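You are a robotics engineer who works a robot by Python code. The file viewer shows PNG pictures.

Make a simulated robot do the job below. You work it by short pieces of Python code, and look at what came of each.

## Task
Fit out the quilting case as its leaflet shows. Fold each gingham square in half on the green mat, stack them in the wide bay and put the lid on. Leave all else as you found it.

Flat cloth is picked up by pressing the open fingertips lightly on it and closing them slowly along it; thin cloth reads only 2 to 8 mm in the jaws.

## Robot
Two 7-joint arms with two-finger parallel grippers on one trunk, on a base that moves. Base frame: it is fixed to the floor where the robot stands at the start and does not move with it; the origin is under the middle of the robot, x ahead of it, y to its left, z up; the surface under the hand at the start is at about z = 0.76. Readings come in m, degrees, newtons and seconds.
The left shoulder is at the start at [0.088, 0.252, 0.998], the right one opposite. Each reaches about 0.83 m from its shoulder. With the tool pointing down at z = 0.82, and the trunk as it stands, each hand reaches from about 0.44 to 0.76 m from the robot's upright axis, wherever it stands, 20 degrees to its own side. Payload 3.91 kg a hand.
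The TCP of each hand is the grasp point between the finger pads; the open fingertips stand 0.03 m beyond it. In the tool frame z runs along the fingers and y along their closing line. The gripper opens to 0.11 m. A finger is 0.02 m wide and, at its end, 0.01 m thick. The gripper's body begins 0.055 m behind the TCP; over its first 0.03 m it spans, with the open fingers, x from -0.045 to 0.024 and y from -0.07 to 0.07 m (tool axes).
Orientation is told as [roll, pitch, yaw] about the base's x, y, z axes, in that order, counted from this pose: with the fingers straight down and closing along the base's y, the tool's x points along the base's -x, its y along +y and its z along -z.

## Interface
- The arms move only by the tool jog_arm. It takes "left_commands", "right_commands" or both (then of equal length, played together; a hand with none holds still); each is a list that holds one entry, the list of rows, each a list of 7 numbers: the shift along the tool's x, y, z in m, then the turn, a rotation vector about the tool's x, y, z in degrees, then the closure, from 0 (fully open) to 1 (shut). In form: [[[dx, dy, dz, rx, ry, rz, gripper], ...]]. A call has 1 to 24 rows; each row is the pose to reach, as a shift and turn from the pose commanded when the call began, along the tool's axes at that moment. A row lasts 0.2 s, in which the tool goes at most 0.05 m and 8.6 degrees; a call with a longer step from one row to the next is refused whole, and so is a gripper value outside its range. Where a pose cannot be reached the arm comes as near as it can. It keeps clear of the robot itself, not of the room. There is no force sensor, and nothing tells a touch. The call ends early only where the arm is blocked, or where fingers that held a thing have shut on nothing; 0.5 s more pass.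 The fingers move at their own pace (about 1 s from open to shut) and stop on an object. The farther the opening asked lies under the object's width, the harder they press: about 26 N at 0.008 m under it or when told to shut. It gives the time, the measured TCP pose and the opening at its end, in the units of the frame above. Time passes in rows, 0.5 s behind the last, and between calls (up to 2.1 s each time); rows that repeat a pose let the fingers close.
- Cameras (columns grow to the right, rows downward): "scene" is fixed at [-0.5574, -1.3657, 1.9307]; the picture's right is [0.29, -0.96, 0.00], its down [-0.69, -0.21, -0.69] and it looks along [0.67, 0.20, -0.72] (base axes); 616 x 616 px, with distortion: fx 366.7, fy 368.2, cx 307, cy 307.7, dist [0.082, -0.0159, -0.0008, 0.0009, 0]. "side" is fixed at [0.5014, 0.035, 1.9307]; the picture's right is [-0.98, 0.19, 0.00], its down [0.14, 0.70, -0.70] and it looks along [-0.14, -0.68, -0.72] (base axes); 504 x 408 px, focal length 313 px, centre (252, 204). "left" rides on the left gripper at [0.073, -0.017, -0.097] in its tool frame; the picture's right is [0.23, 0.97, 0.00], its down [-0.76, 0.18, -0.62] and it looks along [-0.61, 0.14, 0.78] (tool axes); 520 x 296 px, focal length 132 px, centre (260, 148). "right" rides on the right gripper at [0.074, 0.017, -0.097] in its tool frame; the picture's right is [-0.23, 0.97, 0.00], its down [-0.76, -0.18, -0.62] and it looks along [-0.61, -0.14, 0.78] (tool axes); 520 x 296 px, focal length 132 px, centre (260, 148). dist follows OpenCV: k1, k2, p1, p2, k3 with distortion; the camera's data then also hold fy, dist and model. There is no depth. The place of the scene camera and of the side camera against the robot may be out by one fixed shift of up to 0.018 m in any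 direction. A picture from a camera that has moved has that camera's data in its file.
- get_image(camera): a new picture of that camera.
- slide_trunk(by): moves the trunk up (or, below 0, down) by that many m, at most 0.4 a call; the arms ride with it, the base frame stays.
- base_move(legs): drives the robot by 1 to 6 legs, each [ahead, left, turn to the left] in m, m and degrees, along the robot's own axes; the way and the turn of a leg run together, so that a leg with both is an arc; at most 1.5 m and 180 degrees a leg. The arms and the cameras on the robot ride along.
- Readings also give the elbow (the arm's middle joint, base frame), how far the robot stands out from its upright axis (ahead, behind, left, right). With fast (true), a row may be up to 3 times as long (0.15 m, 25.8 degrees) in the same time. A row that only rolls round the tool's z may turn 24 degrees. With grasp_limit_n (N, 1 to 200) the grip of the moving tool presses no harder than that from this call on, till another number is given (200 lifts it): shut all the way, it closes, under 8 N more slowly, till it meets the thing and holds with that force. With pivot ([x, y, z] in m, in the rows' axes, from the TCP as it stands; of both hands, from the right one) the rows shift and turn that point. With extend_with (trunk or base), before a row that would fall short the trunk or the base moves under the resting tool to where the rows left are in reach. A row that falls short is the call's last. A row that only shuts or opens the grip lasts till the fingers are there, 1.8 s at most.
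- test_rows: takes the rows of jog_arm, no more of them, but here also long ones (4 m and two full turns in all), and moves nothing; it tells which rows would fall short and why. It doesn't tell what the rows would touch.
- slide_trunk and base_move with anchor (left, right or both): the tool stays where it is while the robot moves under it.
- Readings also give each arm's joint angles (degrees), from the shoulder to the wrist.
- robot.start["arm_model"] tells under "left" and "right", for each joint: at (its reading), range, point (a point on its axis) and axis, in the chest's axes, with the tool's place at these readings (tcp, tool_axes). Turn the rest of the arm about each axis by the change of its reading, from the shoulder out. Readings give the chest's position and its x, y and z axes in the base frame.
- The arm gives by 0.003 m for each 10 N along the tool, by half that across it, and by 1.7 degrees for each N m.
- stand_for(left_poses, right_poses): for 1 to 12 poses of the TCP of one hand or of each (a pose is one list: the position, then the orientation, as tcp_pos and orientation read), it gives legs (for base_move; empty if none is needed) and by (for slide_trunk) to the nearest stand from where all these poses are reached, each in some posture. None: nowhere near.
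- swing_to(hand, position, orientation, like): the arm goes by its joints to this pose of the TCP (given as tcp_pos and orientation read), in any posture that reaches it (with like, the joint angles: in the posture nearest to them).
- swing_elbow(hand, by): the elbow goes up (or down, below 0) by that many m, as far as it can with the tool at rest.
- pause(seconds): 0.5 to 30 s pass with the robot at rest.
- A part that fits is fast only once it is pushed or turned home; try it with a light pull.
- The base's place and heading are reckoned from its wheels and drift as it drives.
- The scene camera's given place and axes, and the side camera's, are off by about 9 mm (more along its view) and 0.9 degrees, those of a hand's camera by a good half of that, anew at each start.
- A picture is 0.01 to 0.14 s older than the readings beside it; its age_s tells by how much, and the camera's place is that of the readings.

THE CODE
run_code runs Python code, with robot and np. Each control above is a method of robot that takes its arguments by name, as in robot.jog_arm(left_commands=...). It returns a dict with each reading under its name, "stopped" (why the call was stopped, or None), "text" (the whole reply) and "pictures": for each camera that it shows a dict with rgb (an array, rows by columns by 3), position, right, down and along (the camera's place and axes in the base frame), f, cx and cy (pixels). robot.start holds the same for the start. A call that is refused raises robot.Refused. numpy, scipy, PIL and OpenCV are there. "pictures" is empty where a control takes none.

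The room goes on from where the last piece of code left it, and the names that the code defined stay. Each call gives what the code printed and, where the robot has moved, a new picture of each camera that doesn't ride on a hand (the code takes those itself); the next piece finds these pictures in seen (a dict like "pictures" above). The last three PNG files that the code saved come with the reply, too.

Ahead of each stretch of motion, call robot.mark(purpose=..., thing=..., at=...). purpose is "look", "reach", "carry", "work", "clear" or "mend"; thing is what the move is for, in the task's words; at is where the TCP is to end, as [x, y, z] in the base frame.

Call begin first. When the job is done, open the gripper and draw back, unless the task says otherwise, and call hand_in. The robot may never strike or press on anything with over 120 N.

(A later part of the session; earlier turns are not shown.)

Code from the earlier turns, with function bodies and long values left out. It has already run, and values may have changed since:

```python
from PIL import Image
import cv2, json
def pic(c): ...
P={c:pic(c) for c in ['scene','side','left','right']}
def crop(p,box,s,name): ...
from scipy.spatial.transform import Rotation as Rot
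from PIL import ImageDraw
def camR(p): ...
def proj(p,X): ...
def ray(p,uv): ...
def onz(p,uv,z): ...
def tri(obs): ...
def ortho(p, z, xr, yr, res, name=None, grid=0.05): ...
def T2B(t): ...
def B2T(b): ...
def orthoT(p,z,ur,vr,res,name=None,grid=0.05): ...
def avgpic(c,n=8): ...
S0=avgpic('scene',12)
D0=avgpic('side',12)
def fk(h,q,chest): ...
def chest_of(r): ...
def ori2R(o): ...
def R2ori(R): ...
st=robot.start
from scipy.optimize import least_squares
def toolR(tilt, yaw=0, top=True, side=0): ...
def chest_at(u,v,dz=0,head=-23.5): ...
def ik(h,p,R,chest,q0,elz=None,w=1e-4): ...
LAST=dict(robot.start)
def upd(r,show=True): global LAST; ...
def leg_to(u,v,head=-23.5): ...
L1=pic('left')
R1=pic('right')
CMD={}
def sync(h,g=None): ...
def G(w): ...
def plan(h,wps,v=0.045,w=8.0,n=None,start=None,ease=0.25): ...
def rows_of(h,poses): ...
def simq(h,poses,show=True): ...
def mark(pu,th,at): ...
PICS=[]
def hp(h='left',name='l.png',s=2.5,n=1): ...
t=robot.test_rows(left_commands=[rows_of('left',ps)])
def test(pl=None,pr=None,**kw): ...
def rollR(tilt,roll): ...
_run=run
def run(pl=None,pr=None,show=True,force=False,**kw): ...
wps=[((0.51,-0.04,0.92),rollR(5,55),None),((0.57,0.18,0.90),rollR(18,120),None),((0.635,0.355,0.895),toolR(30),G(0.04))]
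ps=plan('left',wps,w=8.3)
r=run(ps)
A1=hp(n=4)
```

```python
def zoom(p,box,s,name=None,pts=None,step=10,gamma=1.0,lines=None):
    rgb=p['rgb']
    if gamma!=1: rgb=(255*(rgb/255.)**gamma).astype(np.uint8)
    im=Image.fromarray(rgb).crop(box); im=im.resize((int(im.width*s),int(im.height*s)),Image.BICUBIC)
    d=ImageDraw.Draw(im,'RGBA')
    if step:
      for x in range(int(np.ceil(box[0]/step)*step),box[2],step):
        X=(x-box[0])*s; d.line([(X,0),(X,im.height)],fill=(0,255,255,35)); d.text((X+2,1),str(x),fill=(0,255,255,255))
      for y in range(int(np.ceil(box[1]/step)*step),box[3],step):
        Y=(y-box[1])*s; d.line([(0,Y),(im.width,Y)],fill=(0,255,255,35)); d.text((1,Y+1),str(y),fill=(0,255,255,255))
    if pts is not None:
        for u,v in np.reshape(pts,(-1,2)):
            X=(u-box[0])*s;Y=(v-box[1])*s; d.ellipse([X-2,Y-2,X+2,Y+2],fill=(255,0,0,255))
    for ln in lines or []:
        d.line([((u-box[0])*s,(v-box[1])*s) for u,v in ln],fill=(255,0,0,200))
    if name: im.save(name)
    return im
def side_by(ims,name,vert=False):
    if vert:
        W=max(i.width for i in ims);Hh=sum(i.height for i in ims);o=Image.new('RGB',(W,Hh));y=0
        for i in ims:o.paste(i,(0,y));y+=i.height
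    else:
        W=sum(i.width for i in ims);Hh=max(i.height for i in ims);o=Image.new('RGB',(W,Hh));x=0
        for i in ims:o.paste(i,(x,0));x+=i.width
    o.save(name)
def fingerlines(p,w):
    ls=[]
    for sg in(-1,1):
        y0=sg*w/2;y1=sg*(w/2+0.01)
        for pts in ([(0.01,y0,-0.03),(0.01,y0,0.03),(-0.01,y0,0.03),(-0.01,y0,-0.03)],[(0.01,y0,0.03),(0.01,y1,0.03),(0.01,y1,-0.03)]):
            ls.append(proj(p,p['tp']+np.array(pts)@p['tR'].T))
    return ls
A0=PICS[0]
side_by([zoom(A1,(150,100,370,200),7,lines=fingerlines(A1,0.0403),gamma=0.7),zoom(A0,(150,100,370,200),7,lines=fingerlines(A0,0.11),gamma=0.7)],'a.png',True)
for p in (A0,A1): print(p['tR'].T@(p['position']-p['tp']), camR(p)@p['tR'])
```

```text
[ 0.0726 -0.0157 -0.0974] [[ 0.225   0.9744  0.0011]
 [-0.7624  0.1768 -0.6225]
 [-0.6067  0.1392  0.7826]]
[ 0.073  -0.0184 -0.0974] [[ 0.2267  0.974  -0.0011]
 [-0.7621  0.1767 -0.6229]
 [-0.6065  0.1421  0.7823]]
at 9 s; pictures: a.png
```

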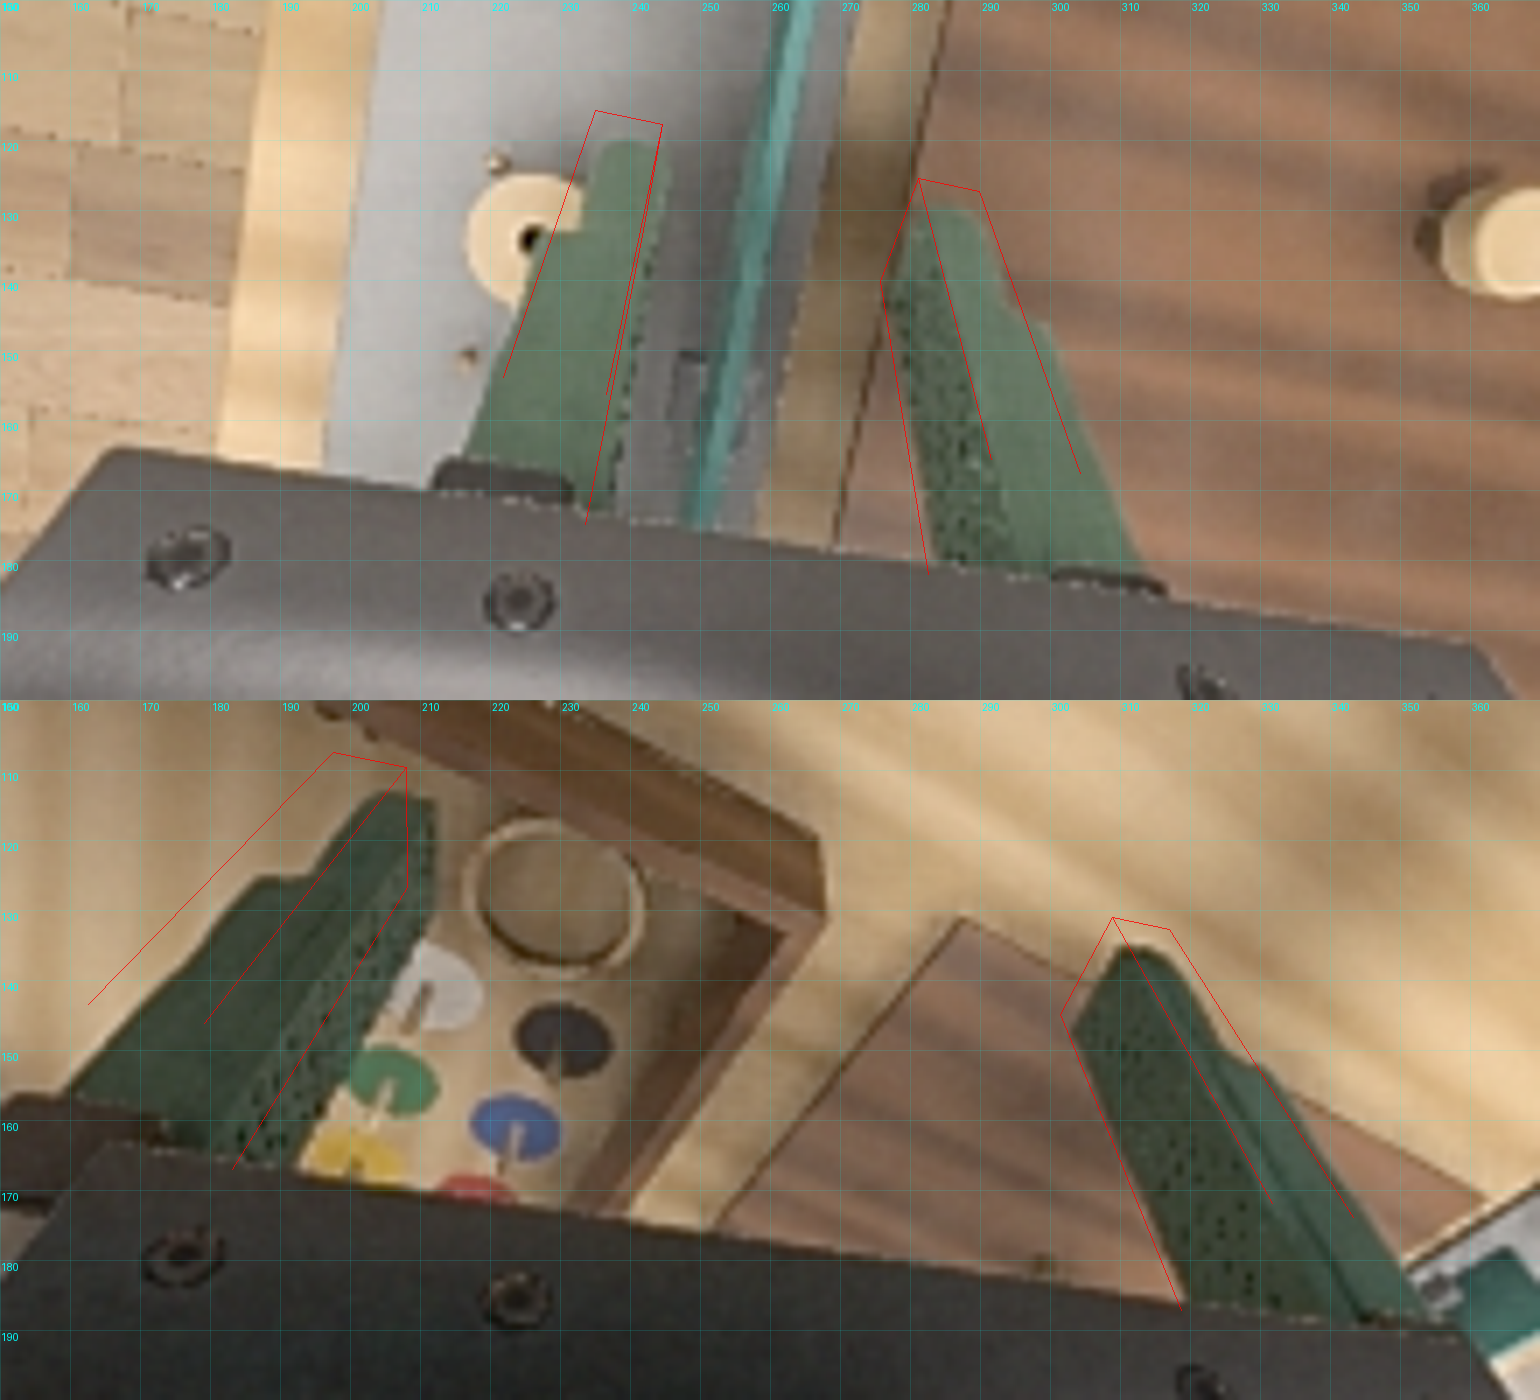

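```python
NOM={}
for h in ['left','right']:
    p=P[h];R=ori2R(st[h+'_orientation']); NOM[h]=(R.T@(p['position']-st[h+'_tcp_pos']), camR(p)@R); print(NOM[h])
zoom(A1,(180,0,520,240),4.6,'a.png',gamma=0.8)
zoom(L1,(120,80,480,220),4.4,'b.png',gamma=0.8)
zoom(A0,(70,30,420,200),4.5,'c.png',gamma=0.8)
```

```text
(array([ 0.0724, -0.0157, -0.0971]), array([[ 0.2254,  0.9743,  0.0012],
       [-0.7627,  0.1772, -0.622 ],
       [-0.6062,  0.1393,  0.783 ]]))
(array([ 0.0733,  0.0165, -0.0968]), array([[-0.2284,  0.9736,  0.0008],
       [-0.7617, -0.1782, -0.6229],
       [-0.6063, -0.1429,  0.7823]]))
at 9 s; pictures: a.png, b.png, c.png
```

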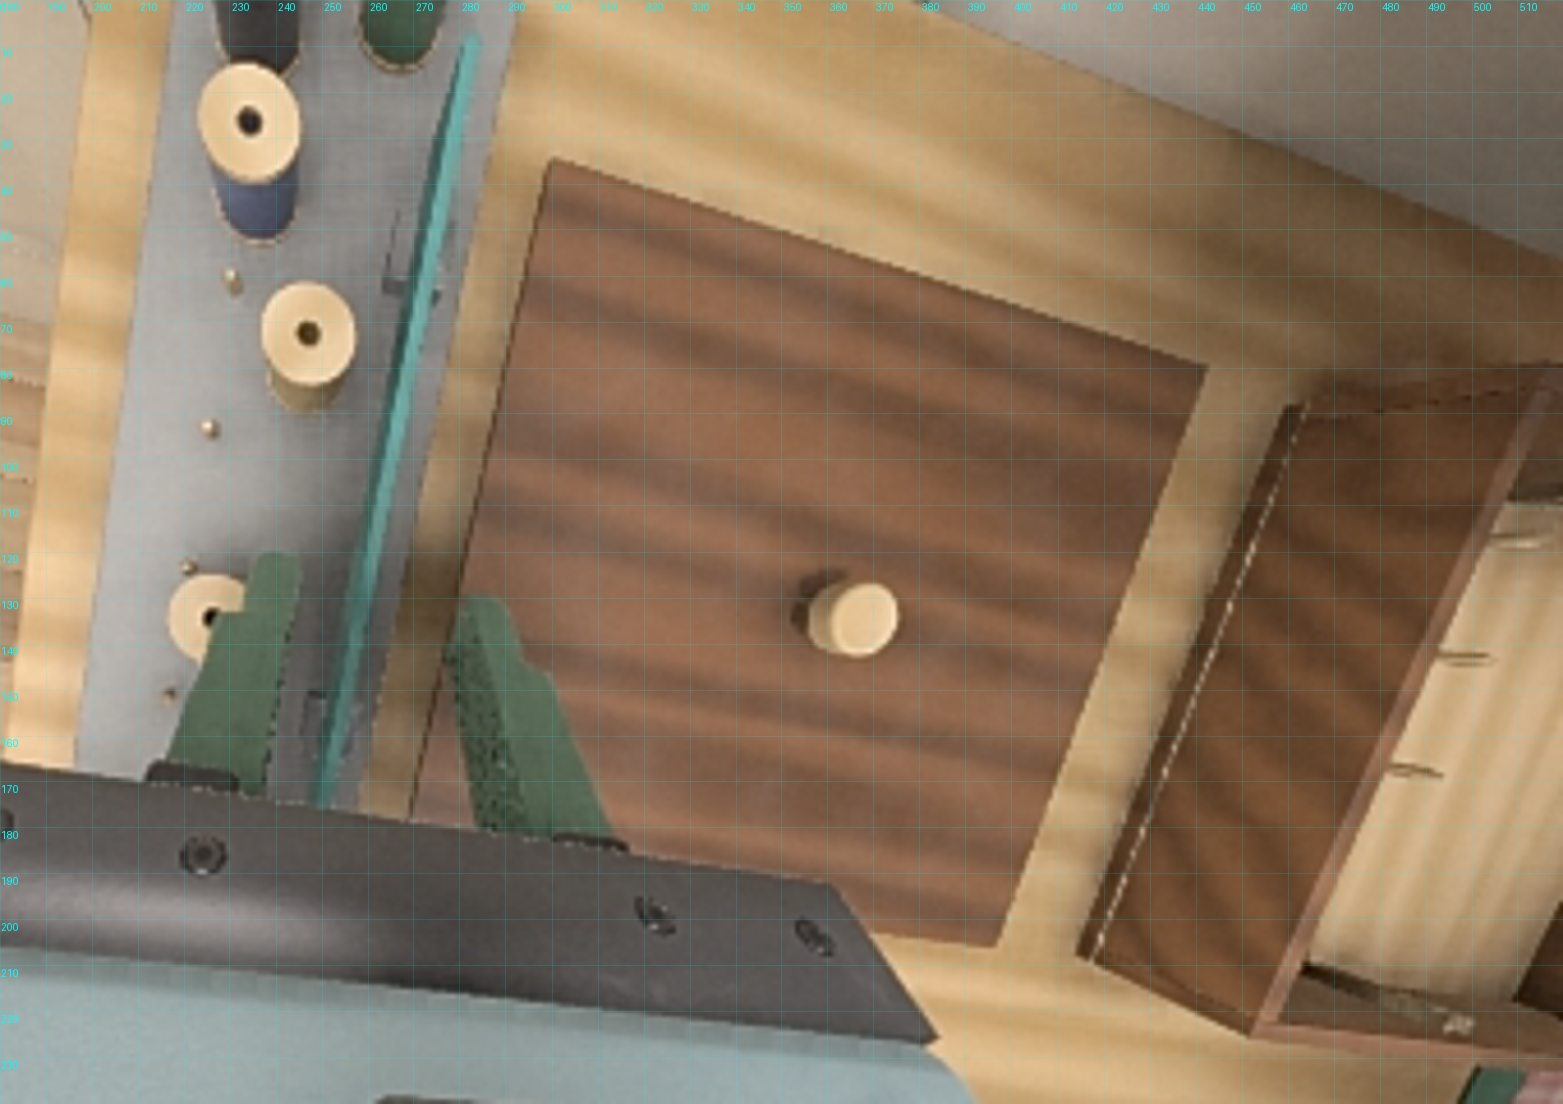

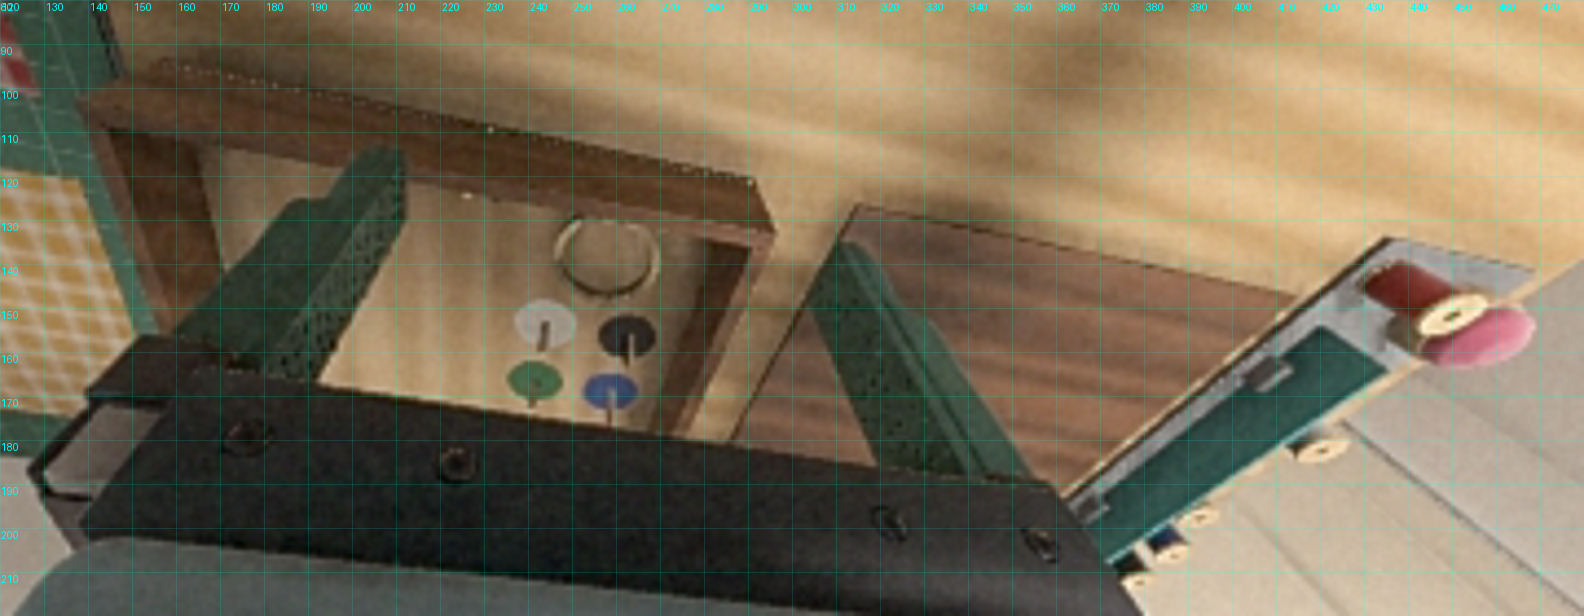

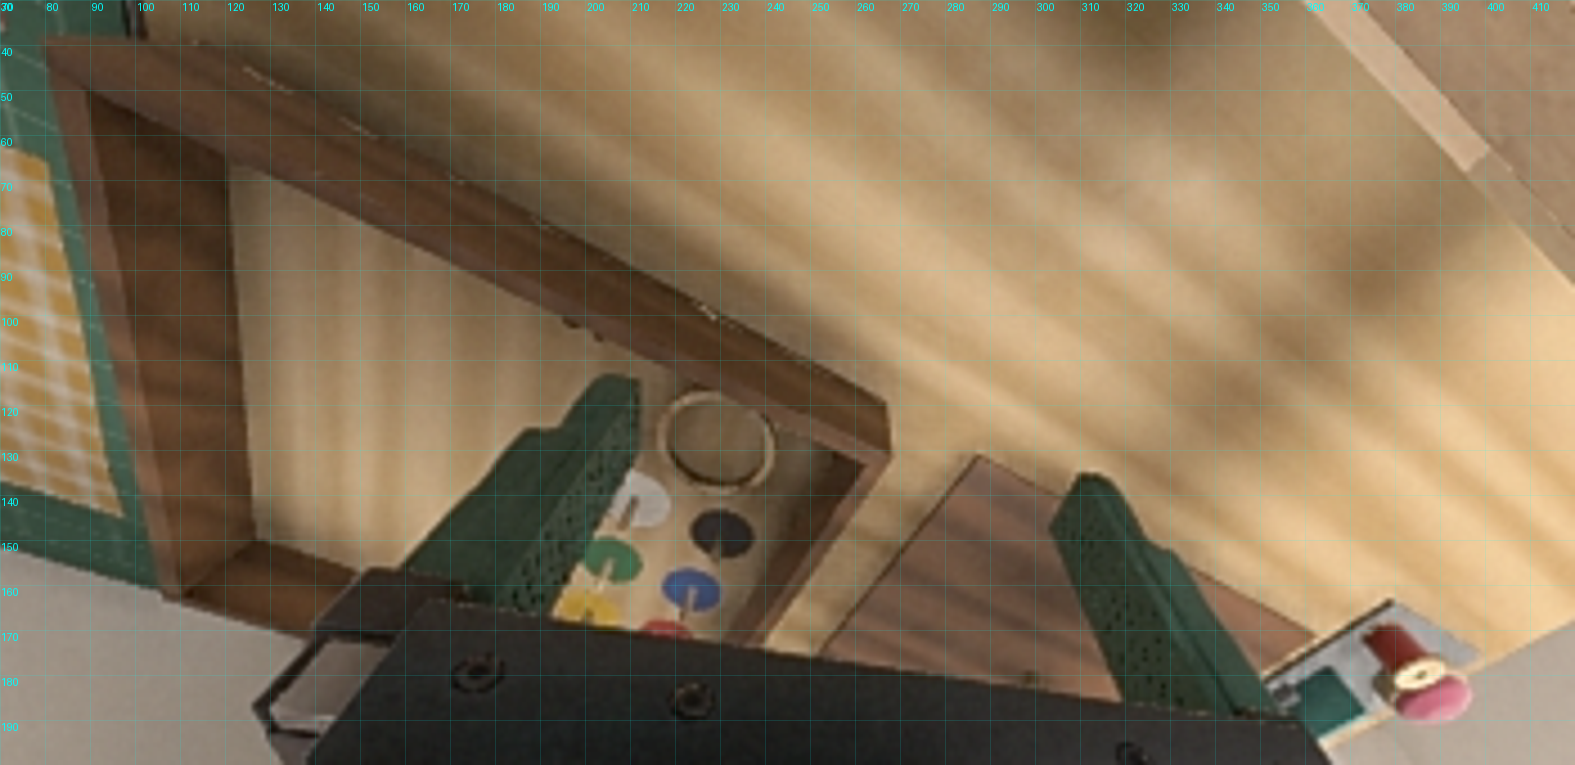

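```python
def nomcam(h):
    s=-1 if h=='left' else 1
    pos=np.array([0.073,s*0.017,-0.097]); al=np.array([-0.6064,-s*0.1412,0.7825]); al/=np.linalg.norm(al)
    rt=np.array([-s*0.2268,0.9739,0]); rt-=al*(rt@al); rt/=np.linalg.norm(rt); return pos,np.array([rt,np.cross(al,rt),al])
CAL={'left':np.zeros(6),'right':np.zeros(6)}
def toolpose(p,h=None):
    pos,Rc=nomcam(h or p['h']); R=camR(p).T@Rc; return p['position']-R@pos,R
def cal(p,c=None,e=None):
    h=p['h']; c=CAL[h] if c is None else c
    tp,R=toolpose(p); pos,Rc=nomcam(h)
    if e is not None: tp=tp+e[:3]; R=Rot.from_rotvec(e[3:]).as_matrix()@R
    Rn=Rc@Rot.from_rotvec(c[3:]).as_matrix().T@R.T
    q=dict(p); q.update(position=tp+R@(pos+c[:3]),right=Rn[0],down=Rn[1],along=Rn[2],tp=tp,tR=R); return q
def fixcal(p,c):
    Rn=camR(p)@Rot.from_rotvec(c[3:]).as_matrix().T
    q=dict(p); q.update(position=p['position']+c[:3],right=Rn[0],down=Rn[1],along=Rn[2]); return q
L1['h']='left';R1['h']='right'
OBS={'A1':(A1,dict(lidFL=(300.2,34.3),lidFR=(442.4,79.8),lidNR=(396.3,205.7),cNLt=(452,225),cNLi=(457.8,221.7),cNLb=(413.9,207.4),cFLt=(516.5,79.1),sB=(234.3,26.3),sY=(247,72.4),sW=(226.3,134.3),dFt=(282.6,7.8),pW=(493.7,168.3))),
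'L1':(L1,dict(lidNR=(314.8,126.8),lidNL=(414.8,147),cNLt=(296.4,132.7),cNLi=(290.5,135.2),cNLb=(291.6,120.2),cNRt=(137.5,101.6),cNRb=(156.4,93.2),dW=(243.9,153.6),pW=(243.4,159.5),dK=(262.5,156.4),dG=(241.6,166.8),dB=(258.6,168.9),sR=(450,151.6),sW=(420.5,182.3),sY=(393,197.3),sB=(386.4,205.2),sK=(378.4,212),dNt=(435,163.9),dNb=(420.2,153.9),tNR=(435.9,134.1))),
'A0':(A0,dict(lidNR=(287.3,131.1),lidNL=(363.1,171.3),cNLt=(268,130.7),cNLi=(262.7,132.7),cNLb=(266.9,119.6),cNRt=(79.8,38.7),cFRt=(106.7,163.1),dW=(211.5,141.1),dK=(230.4,148.7),dG=(205.6,154.2),dB=(223.6,161.1),sR=(385.8,179.8),dNt=(373.6,189.1),dNb=(366,178.2),tNR=(379.6,163.6))),
'S':(S0,dict(dW=(182.4,278.9),dG=(192.2,272.5),dB=(184.7,267.5),cNRt=(186.7,306),cNRb=(188.2,315.8),cFRt=(237.3,273.5),cFLt=(192.7,245.6),sR=(87.9,242),sW=(106.2,228.4),sY=(125.1,221.4),sB=(131.4,215.4),sK=(138.9,211.4),sG=(146.8,213.4),dNt=(96.1,237.6),dFt=(143.2,216.3),dNb=(99.4,244.9),tNR=(89.4,252)))}
SAMEZ=[['lidFL','lidFR','lidNR','lidNL'],['cNLt','cNLi','cNRt','cFRt','cFLt'],['cNLb','cNRb'],['dW','dK','dG','dB'],['sR','sW','sY','sB','sK','sG'],['dNt','dFt']]
FING={'left':[((0.01,-0.055,0.03),(212.2,113.5)),((-0.01,-0.055,0.03),(212.3,130)),((0.01,0.055,0.03),(310,134.3)),((-0.01,0.055,0.03),(302.8,147)),((0.01,-0.02015,0.03),(246.2,120.3)),((0.01,0.02015,0.03),(282.5,128.8)),((-0.01,0.02015,0.03),(277,142))],'right':[]}
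def fingres(h,c):
    pos,Rc=nomcam(h); Rn=Rc@Rot.from_rotvec(c[3:]).as_matrix().T; o=[]
    for X,uv in FING[h]:
        x=Rn@(np.array(X)-pos-c[:3]); o+=[131.6*x[0]/x[2]+260-uv[0],131.6*x[1]/x[2]+148-uv[1]]
    return np.array(o)
def BA(OBS,SAMEZ,h='left',extra=None,fs=1.0,verbose=True):
    names=sorted({k for _,o in OBS.values() for k in o}); keys=list(OBS)
    X0=[]
    for nme in names:
        ob=[(p,o[nme]) for p,o in OBS.values() if nme in o]
        X0.append(onz(ob[0][0],ob[0][1],0.79))
    x0=np.r_[CAL[h],np.zeros(6*len(keys)),np.ravel(X0)]
    def f(x,det=False):
        c=x[:6];E=x[6:6+6*len(keys)].reshape(-1,6);X=dict(zip(names,x[6+6*len(keys):].reshape(-1,3)))
        res=[c[:3]/0.004,c[3:]/0.007,fingres(h,c)/fs];D={}
        for k,e in zip(keys,E):
            p,o=OBS[k]
            if 'h' in p: q=cal(p,c if p['h']==h else None,e); res+=[e[:3]/0.0015,e[3:]/0.003]
            else: q=fixcal(p,e); res+=[e[:3]/0.012,e[3:]/0.012]
            d=proj(q,[X[n] for n in o])-np.array(list(o.values())); res.append(d.ravel()/0.6); D[k]=dict(zip(o,d.round(1).tolist()))
        for g in SAMEZ:
            z=np.array([X[n][2] for n in g if n in X]); res.append((z-z.mean())/0.0007)
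        res.append(np.array([(X[n][2]-0.79)/0.2 for n in names]))
        if extra: res.append(np.array(extra({n:B2T(v) for n,v in X.items()})))
        if det: return c,dict(zip(keys,E)),X,D
        return np.concatenate(res)
    s=least_squares(f,x0,loss='soft_l1',f_scale=2,x_scale=0.01)
    c,E,X,D=f(s.x,True)
    if verbose:
        cov=np.linalg.inv(s.jac.T@s.jac); sd=np.sqrt(np.diag(cov))[:6]
        print('cost',s.cost,'cal mm',(c[:3]*1000).round(1),'deg',np.degrees(c[3:]).round(2),'sd',(sd[:3]*1000).round(1),np.degrees(sd[3:]).round(2),'fing',fingres(h,c).round(1))
        for k in keys: print(k,(B2T(E[k][:3])*1000).round(1),np.degrees(B2T(E[k][3:])).round(2),{n:v for n,v in D[k].items() if np.hypot(*v)>1})
        for n in names: print(n,B2T(X[n]).round(4))
    return c,E,{n:B2T(v) for n,v in X.items()}
c,E,X=BA(OBS,SAMEZ)
```

```text
cost 16.300900709338073 cal mm [ 2.5 -2.9 -1.4] deg [0.01 0.28 0.12] sd [1.  0.7 1.2] [0.19 0.24 0.2 ] fing [ 0.1  0.  -0.1  0.   0.7 -0.3  0.5  0.4 -0.4  0.2 -0.7 -0.8 -0.6  0.2]
A1 [-0.2 -0.2 -0.1] [ 0.05  0.07 -0.06] {}
L1 [0.6 0.6 0.1] [0.05 0.04 0.07] {}
A0 [-0.3 -0.3 -0. ] [-0.05  0.06 -0.03] {}
S [-2.5 -4.6  4.7] [-0.22 -0.78  0.18] {'cNRt': [-1.3, 0.4]}
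cFLt [ 0.8258 -0.0742  0.8236]
cFRt [ 0.8312 -0.3921  0.8232]
cNLb [ 0.5391 -0.0724  0.7627]
cNLi [ 0.5475 -0.0835  0.8233]
cNLt [ 0.5383 -0.0742  0.8229]
cNRb [ 0.5416 -0.392   0.7632]
cNRt [ 0.5412 -0.3916  0.8229]
dB [ 0.7277 -0.1184  0.7701]
dFt [0.8217 0.3532 0.8126]
dG [ 0.7283 -0.1757  0.7701]
dK [ 0.67   -0.1187  0.77  ]
dNb [0.555  0.3458 0.7718]
dNt [0.5568 0.3502 0.8126]
dW [ 0.6706 -0.1757  0.77  ]
lidFL [0.8281 0.3092 0.7686]
lidFR [ 0.828  -0.0105  0.7686]
lidNL [0.5388 0.3099 0.7686]
lidNR [ 0.5399 -0.0096  0.7686]
pW [ 0.6692 -0.1753  0.7993]
sB [0.7856 0.4136 0.807 ]
sG [0.8557 0.3739 0.8071]
sK [0.839  0.4232 0.8071]
sR [0.5133 0.3505 0.8071]
sW [0.6362 0.4013 0.8071]
sY [0.7312 0.3863 0.8073]
tNR [0.49   0.3251 0.7679]
at 9 s; pictures: none, as the robot has not moved
```

```python
CAL['left']=c.copy(); SCAL=E['S'].copy(); W0=X
a=cal(A1)
orthoT(a,0.8126,(0.55,0.88),(0.28,0.46),0.0003,'a.png',grid=0.01)
def profile_center(p,z,us,vr,score,res=0.0002):
    vs=np.arange(vr[0],vr[1],res); out=[]
    for u in us:
        Wp=T2B(np.stack(np.broadcast_arrays(u+np.linspace(-.004,.004,9)[:,None],vs[None,:],z),-1))
        uv=proj(p,Wp).astype(np.float32)-0.5
        im=cv2.remap(p['rgb'].astype(np.float32),uv[...,0],uv[...,1],cv2.INTER_LINEAR).mean(0)
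        s=score(im); th=(s.max()+np.median(s))/2; idx=np.where(s>th)[0]
        out.append((u,vs[idx[0]],vs[idx[-1]],(vs[idx[0]]+vs[idx[-1]])/2))
    return np.array(out)
o=profile_center(a,0.8126,np.arange(0.60,0.82,0.02),(0.335,0.37),lambda im:im[:,1]+im[:,2]*0.5-1.3*im[:,0]); print(o); print(np.polyfit(o[:,0]-0.689,o[:,3],1))
```

```text
[[0.6    0.3502 0.3564 0.3533]
 [0.62   0.3504 0.3566 0.3535]
 [0.64   0.3504 0.357  0.3537]
 [0.66   0.3502 0.3576 0.3539]
 [0.68   0.3504 0.3564 0.3534]
 [0.7    0.3504 0.3562 0.3533]
 [0.72   0.3504 0.356  0.3532]
 [0.74   0.3504 0.3558 0.3531]
 [0.76   0.3504 0.3558 0.3531]
 [0.78   0.3504 0.356  0.3532]
 [0.8    0.3504 0.3558 0.3531]]
[-0.0026  0.3534]
at 9 s; pictures: a.png
```

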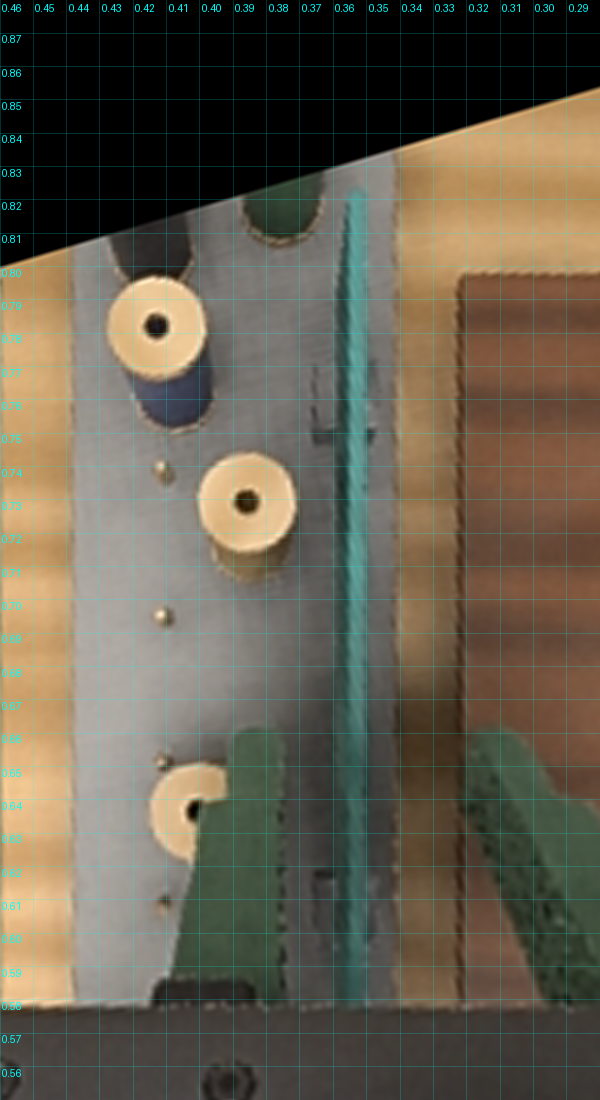

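```python
R30=toolR(30)
ps=plan('left',[((0.675,0.3533,0.852),R30,G(0.026)),((0.682,0.3533,0.813),R30,G(0.024))],v=0.025)
ps+= [(ps[-1][0],R30,1.0)]
mark('reach','divider',(0.682,0.3533,0.813))
r=run(ps)
A2=hp(n=4)
a=cal(A2); print(B2T(a['tp']))
orthoT(a,0.8126,(0.62,0.88),(0.28,0.46),0.0003,'a.png',grid=0.01)
```

```text
left T [0.6829 0.3523 0.8114] err mm [ 0.9 -1.  -1.6] deg [-0.17  0.2  -0.3 ] w 0.0044 el [0.301 0.466 0.996] q [ 128.   80.  -95.  106. -106.   60.   31.] chestz 1.0082 t 10.7
[0.6829 0.3533 0.8115]
at 11 s; pictures: scene, side, l.png, a.png
```

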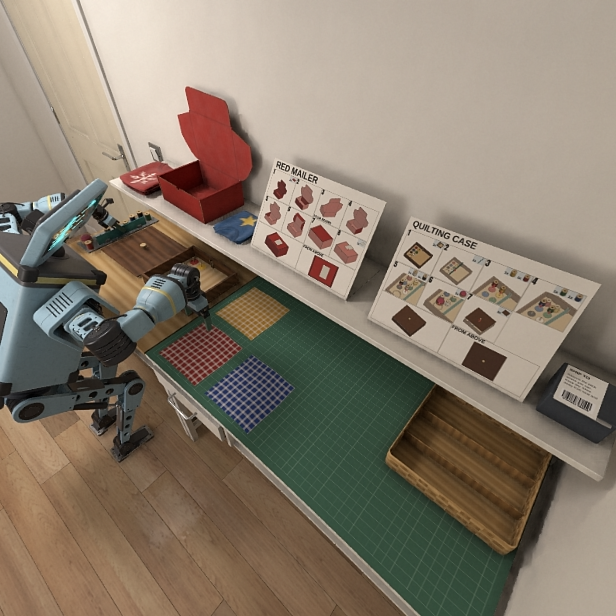

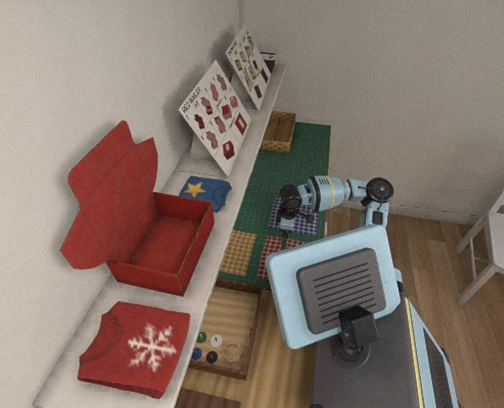

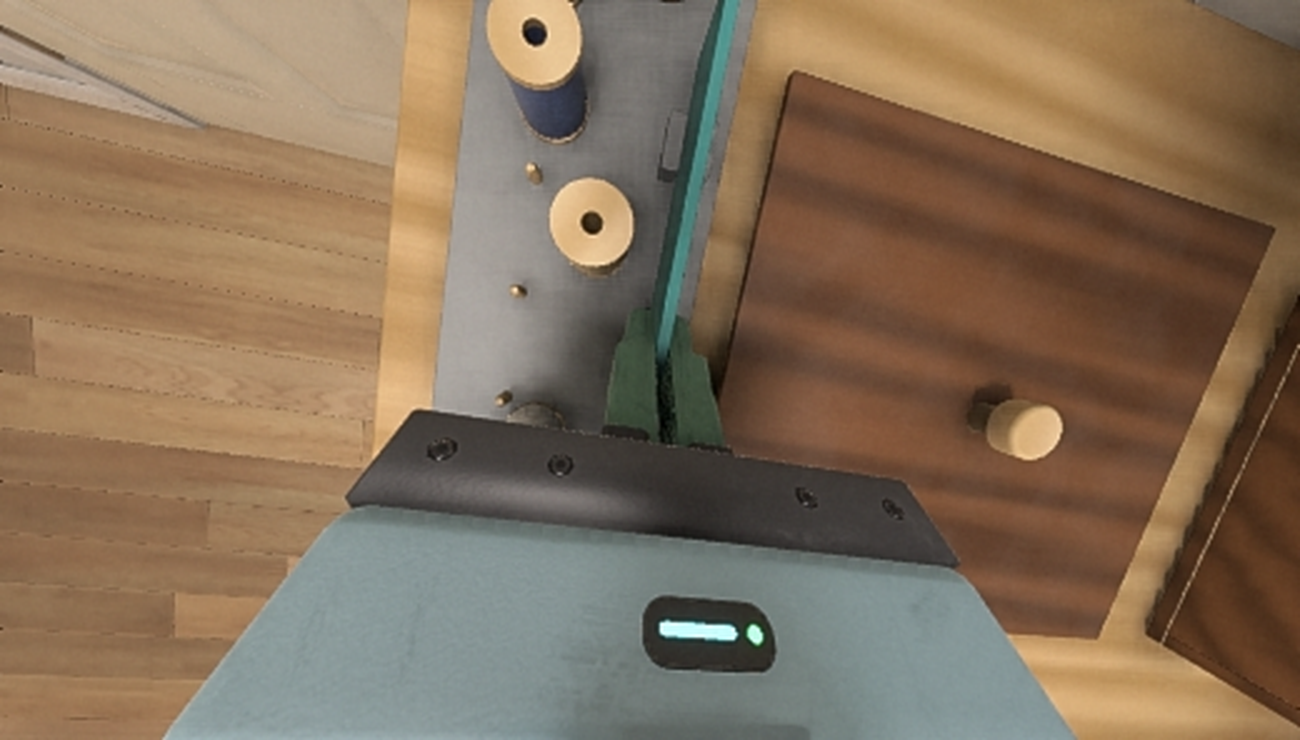

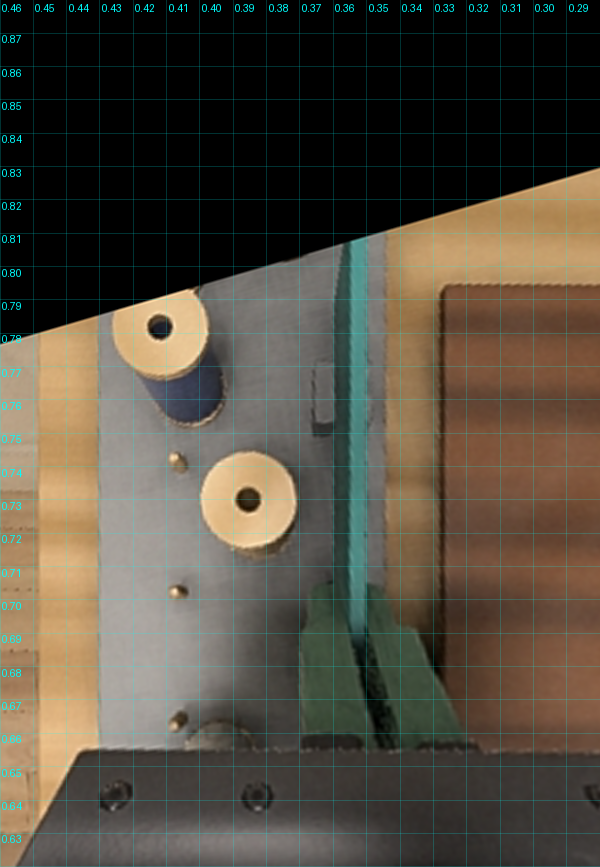

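```python
DIVG=dict(tp=a['tp'].copy(),tR=a['tR'].copy())
ps=plan('left',[((0.682,0.3533,0.845),None,None),((0.675,0.33,0.875),None,None),((0.63,0.15,0.885),None,None),((0.59,-0.13,0.885),None,None)],v=0.04)
print(len(ps)); simq('left',ps[3::4])
mark('carry','divider',(0.59,-0.13,0.885))
r=run(ps)
A3=hp(n=4)
a=cal(A3); print(B2T(a['tp']))
orthoT(a,0.823,(0.52,0.86),(-0.42,-0.04),0.0003,'a.png',grid=0.01)
```

```text
15
[0.658 0.27  0.882] [ 135.   76.  -91.  119. -105.   74.   46.] e0.0000 el [0.32 0.46 1.01] wr [0.56 0.27 1.05]
[0.624 0.119 0.885] [ 136.   57.  -91.  130. -110.   84.   75.] e0.0000 el [0.42 0.41 1.03] wr [0.53 0.12 1.05]
[ 0.6   -0.034  0.885] [ 136.   29.  -90.  125. -110.   92.   97.] e0.0000 el [0.51 0.27 1.05] wr [ 0.51 -0.03  1.05]
left T [ 0.5888 -0.1305  0.8844] err mm [-1.2 -0.5 -0.6] deg [ 0.09 -0.   -0.25] w 0.0042 el [0.537 0.175 1.059] q [ 137.   11.  -90.  114. -109.   94.  103.] chestz 1.0077 t 14.3
[ 0.5886 -0.1294  0.8845]
at 14 s; pictures: scene, side, l.png, a.png
```

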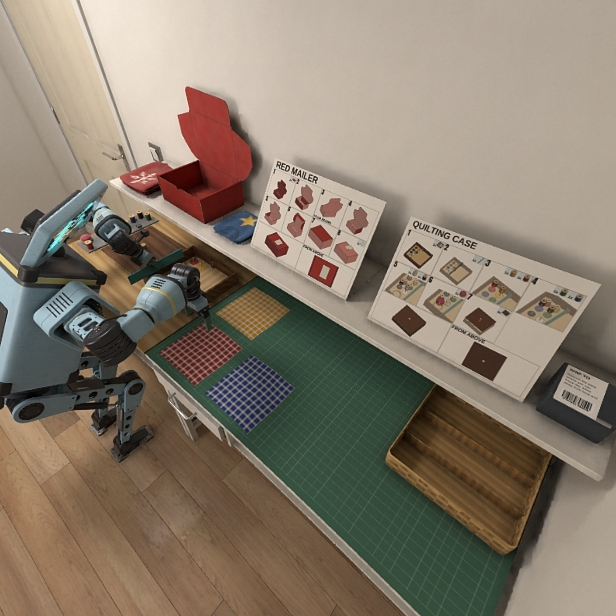

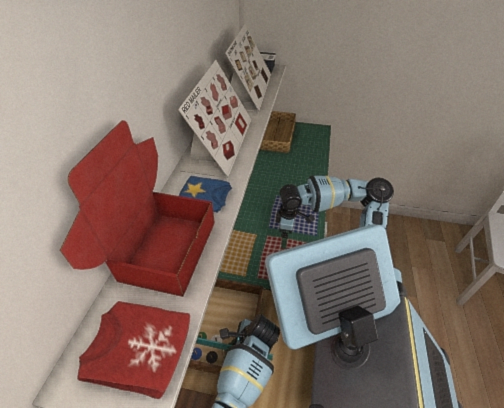

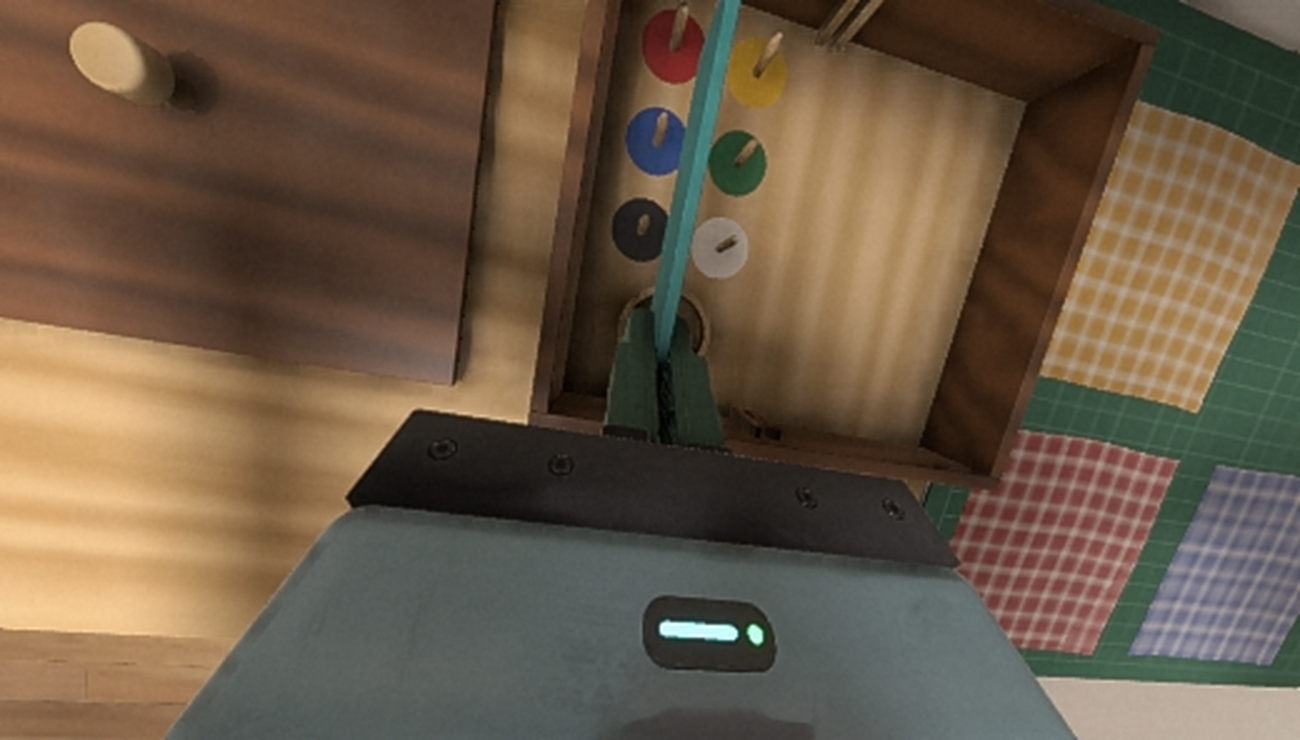

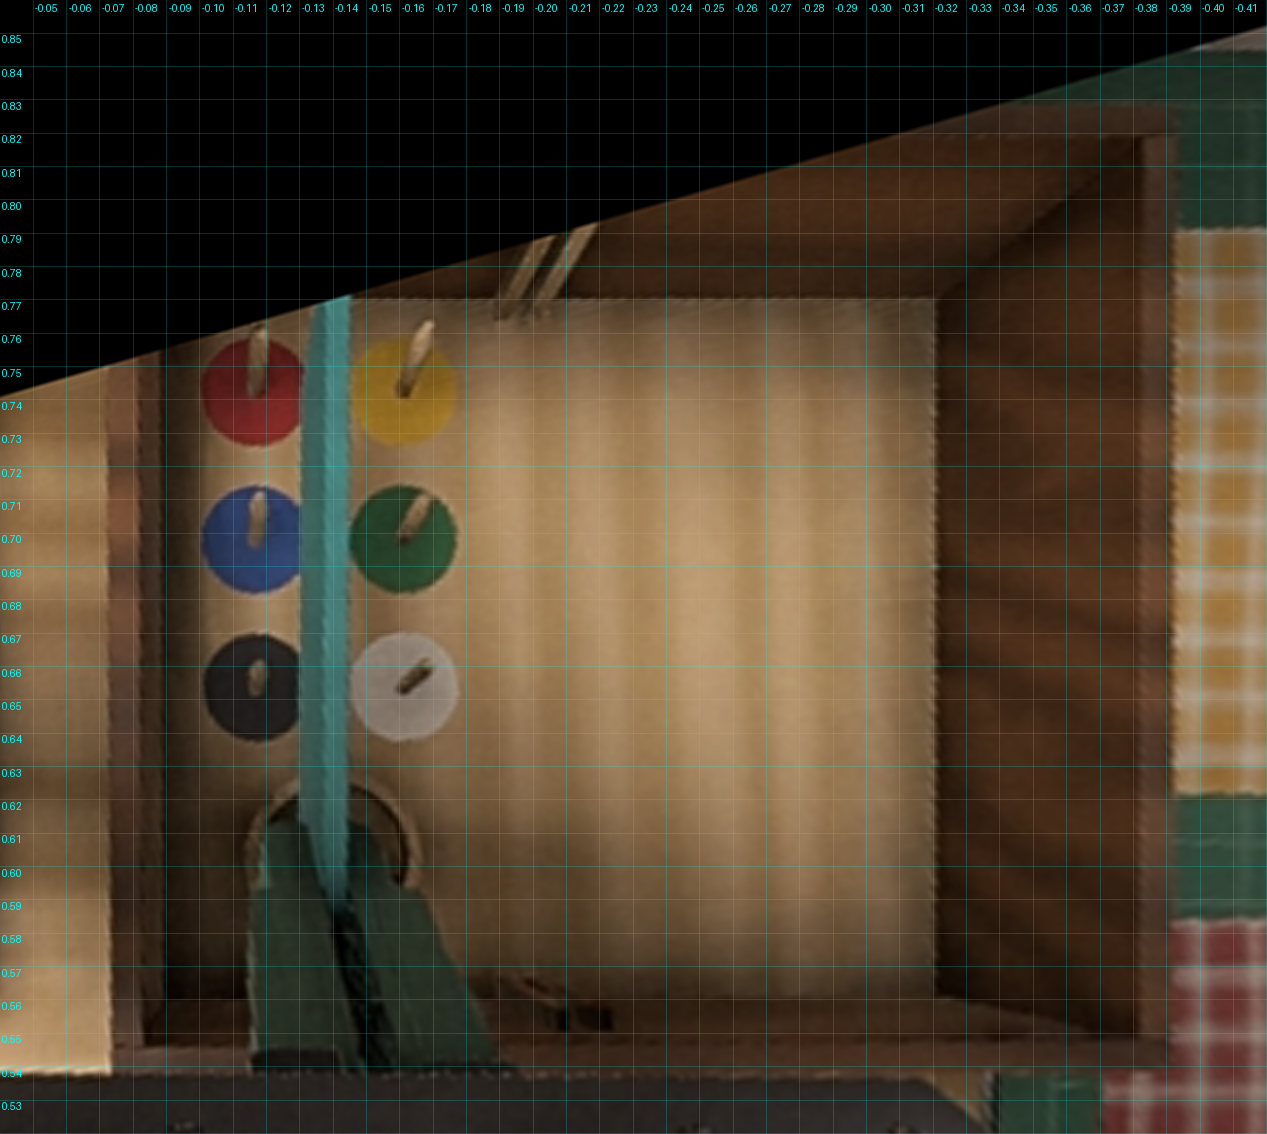

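```python
def bright(p,g=0.55):
    q=dict(p); q['rgb']=(255*(p['rgb']/255.)**g).astype(np.uint8); return q
A3=hp(n=12,name=None); a=cal(A3); b=bright(a)
side_by([orthoT(b,0.770,(0.76,0.86),(-0.27,-0.15),0.0002,grid=0.01),orthoT(b,0.815,(0.52,0.62),(-0.27,-0.15),0.0002,grid=0.01)],'a.png')
side_by([zoom(A3,(280,150,330,190),14,gamma=0.5,step=5),zoom(A3,(310,0,370,30),14,gamma=0.5,step=5)],'b.png')
zd=(DIVG['tR'].T@(T2B([0.682,0.3533,0.8126])-DIVG['tp'])); zt=(a['tp']+a['tR']@zd)[2]; print(zt)
teal=lambda im:im[:,1]+im[:,2]*0.5-1.3*im[:,0]
o=profile_center(a,zt,np.arange(0.61,0.71,0.01),(-0.15,-0.11),teal); print(o); print(B2T(a['tp']),B2T(a['tR'][:,1]))
```

```text
0.8856150871698719
[[ 0.61   -0.1326 -0.1244 -0.1285]
 [ 0.62   -0.1324 -0.1236 -0.128 ]
 [ 0.63   -0.1322 -0.1236 -0.1279]
 [ 0.64   -0.1322 -0.1234 -0.1278]
 [ 0.65   -0.1324 -0.124  -0.1282]
 [ 0.66   -0.132  -0.1264 -0.1292]
 [ 0.67   -0.1322 -0.1262 -0.1292]
 [ 0.68   -0.1326 -0.1242 -0.1284]
 [ 0.69   -0.1328 -0.1238 -0.1283]
 [ 0.7    -0.1328 -0.1244 -0.1286]]
[ 0.5886 -0.1294  0.8845] [-0.0051 -1.      0.0008]
at 14 s; pictures: a.png, b.png
```

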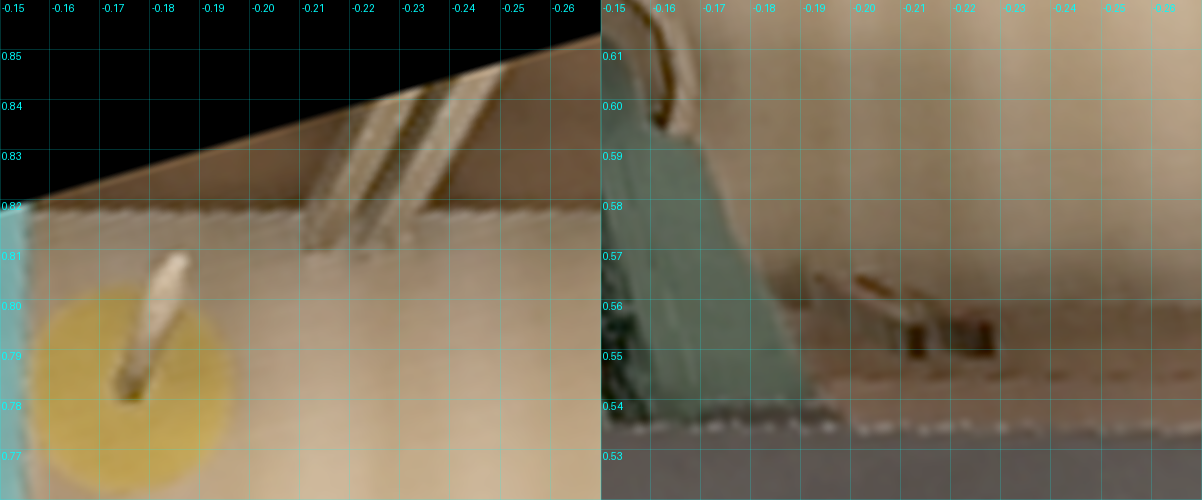

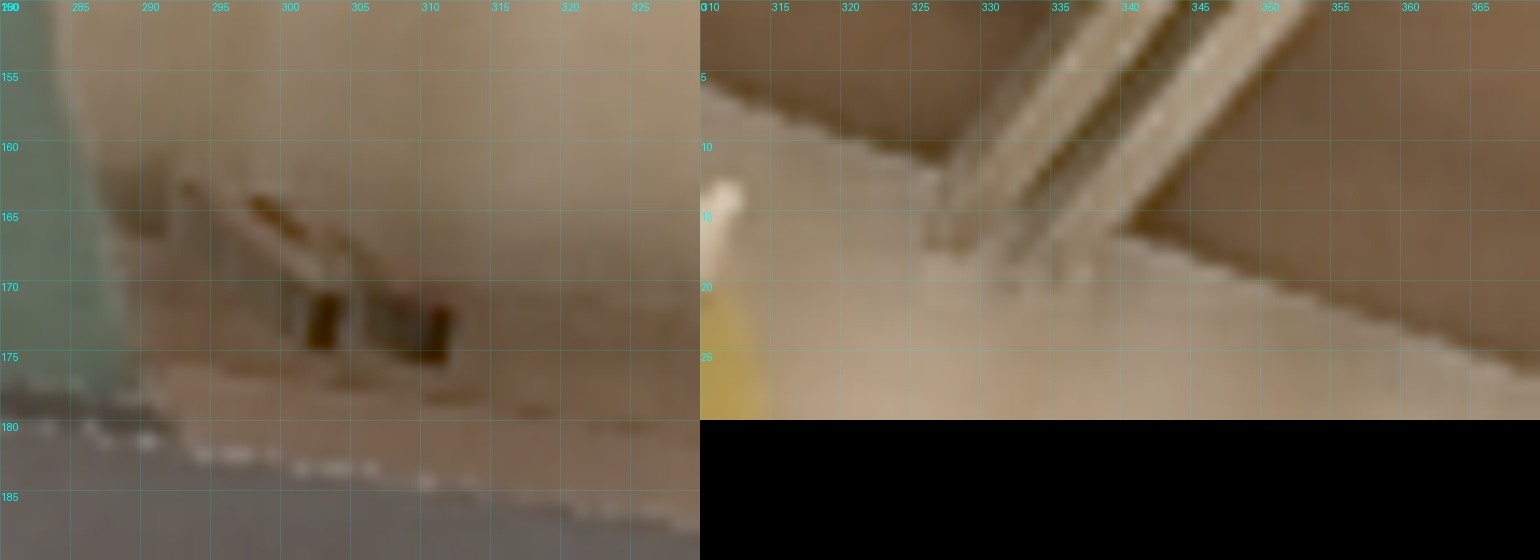

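```python
Sc=fixcal(S0,SCAL)
D1=avgpic('side',4)
# side camera: shift it onto the discs and case corner
sobs=dict(dW=(160+282/5,170+853/5),dK=(160+260/5,170+935/5),dG=(160+206/5,170+837/5),dB=(160+182/5,170+917/5),lidNR=(160+405/5,170+1160/5),cNLb=(160+430/5,170+1052/5))
s=least_squares(lambda e:np.r_[(proj(fixcal(D0,e),T2B([W0[k] for k in sobs]))-np.array(list(sobs.values()))).ravel()/0.5,e/0.012],np.zeros(6)); DCAL=s.x; print(DCAL,s.fun[:12])
Dc=fixcal(D0,DCAL)
side_by([orthoT(Sc,1.13,(0.58,0.72),(-0.5,0.25),0.0005,grid=0.02),orthoT(Dc,1.13,(0.58,0.72),(-0.5,0.25),0.0005,grid=0.02)],'a.png',True)
def shelfd(Pt):
    Pt=np.atleast_2d(Pt)
    d=np.stack([np.maximum(0.65-Pt[:,0],0),np.maximum(Pt[:,1]-0.18,0),np.maximum(np.maximum(1.10-Pt[:,2],Pt[:,2]-1.30),0)],1)
    return np.linalg.norm(d,axis=1)
def clear(h,q,ch):
    tp,R,pts=fk(h,q,ch); pts=B2T(pts)
    t=np.linspace(0,1,12)[:,None]; fa=pts[3]*(1-t)+pts[5]*t; rad=np.where((t[:,0]>0.3)&(t[:,0]<0.8),0.067,0.055)
    cam=B2T(tp+R@nomcam(h)[0])
    return min((shelfd(fa)-rad).min(),shelfd(cam)[0]-0.035)
def simc(h,poses,q=None,ch=None,every=1,show=True):
    q=np.array(LAST[h+'_joint angles']) if q is None else q; ch=ch or chest_of(LAST); m=9
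    for i,(p,R,g) in enumerate(poses):
        q,e=ik(h,p,R,ch,q,w=1e-3); cl=clear(h,q,ch); m=min(m,cl); pts=B2T(fk(h,q,ch)[2])
        if show and (i%every==every-1 or i==len(poses)-1): print(B2T(p).round(3),q.round(0),'e%.4f'%e,'el',pts[3].round(3),'wr',pts[5].round(3),'clear %.3f'%cl)
    return q,m
simc('left',plan('left',[((0.6765,-0.2198,0.876),None,None),((0.6765,-0.2198,0.815),None,None)]))
for tl in (30,35,40): 
    print(tl); simc('left',plan('left',[((0.65,-0.175,0.87),toolR(tl),None),((0.78,-0.175,0.85),None,None)]),every=9)
```

```text
[ 0.0015 -0.0083 -0.0075 -0.0044 -0.002  -0.0028] [ 0.3579  0.184   0.0956  0.0633  0.2672 -0.1529 -0.262   0.173   0.1106 -0.9468 -0.5701  0.7329]
[ 0.601 -0.141  0.885] [ 137.    9.  -91.  111. -109.   93.  101.] e0.0000 el [0.538 0.166 1.059] wr [ 0.506 -0.141  1.049] clear 0.065
[ 0.624 -0.165  0.884] [ 136.    5.  -91.  103. -110.   92.   98.] e0.0000 el [0.539 0.143 1.056] wr [ 0.529 -0.165  1.049] clear 0.057
[ 0.655 -0.197  0.882] [ 136.   -0.  -92.   91. -110.   89.   92.] e0.0000 el [0.538 0.11  1.052] wr [ 0.56  -0.197  1.047] clear 0.042
[ 0.676 -0.22   0.864] [ 134.   -5.  -93.   83. -112.   86.   89.] e0.0000 el [0.536 0.085 1.039] wr [ 0.581 -0.22   1.029] clear 0.039
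[ 0.676 -0.22   0.831] [ 131.   -5.  -96.   83. -114.   84.   91.] e0.0000 el [0.538 0.085 1.022] wr [ 0.581 -0.22   0.995] clear 0.059
[ 0.676 -0.22   0.815] [ 130.   -5.  -97.   83. -116.   83.   91.] e0.0000 el [0.538 0.084 1.013] wr [ 0.581 -0.22   0.98 ] clear 0.070
30
[ 0.78  -0.175  0.85 ] [ 131.   -2.  -94.   65. -112.   77.   71.] e0.0000 el [0.54  0.097 1.022] wr [ 0.685 -0.175  1.015] clear 0.017
35
[ 0.78  -0.175  0.85 ] [ 131.   -1.  -96.   69. -117.   76.   76.] e0.0000 el [0.541 0.104 1.024] wr [ 0.671 -0.175  1.006] clear 0.024
40
[ 0.78  -0.175  0.85 ] [ 132.   -1.  -99.   73. -122.   74.   81.] e0.0000 el [0.541 0.109 1.026] wr [ 0.658 -0.175  0.996] clear 0.032
at 14 s; pictures: a.png
```

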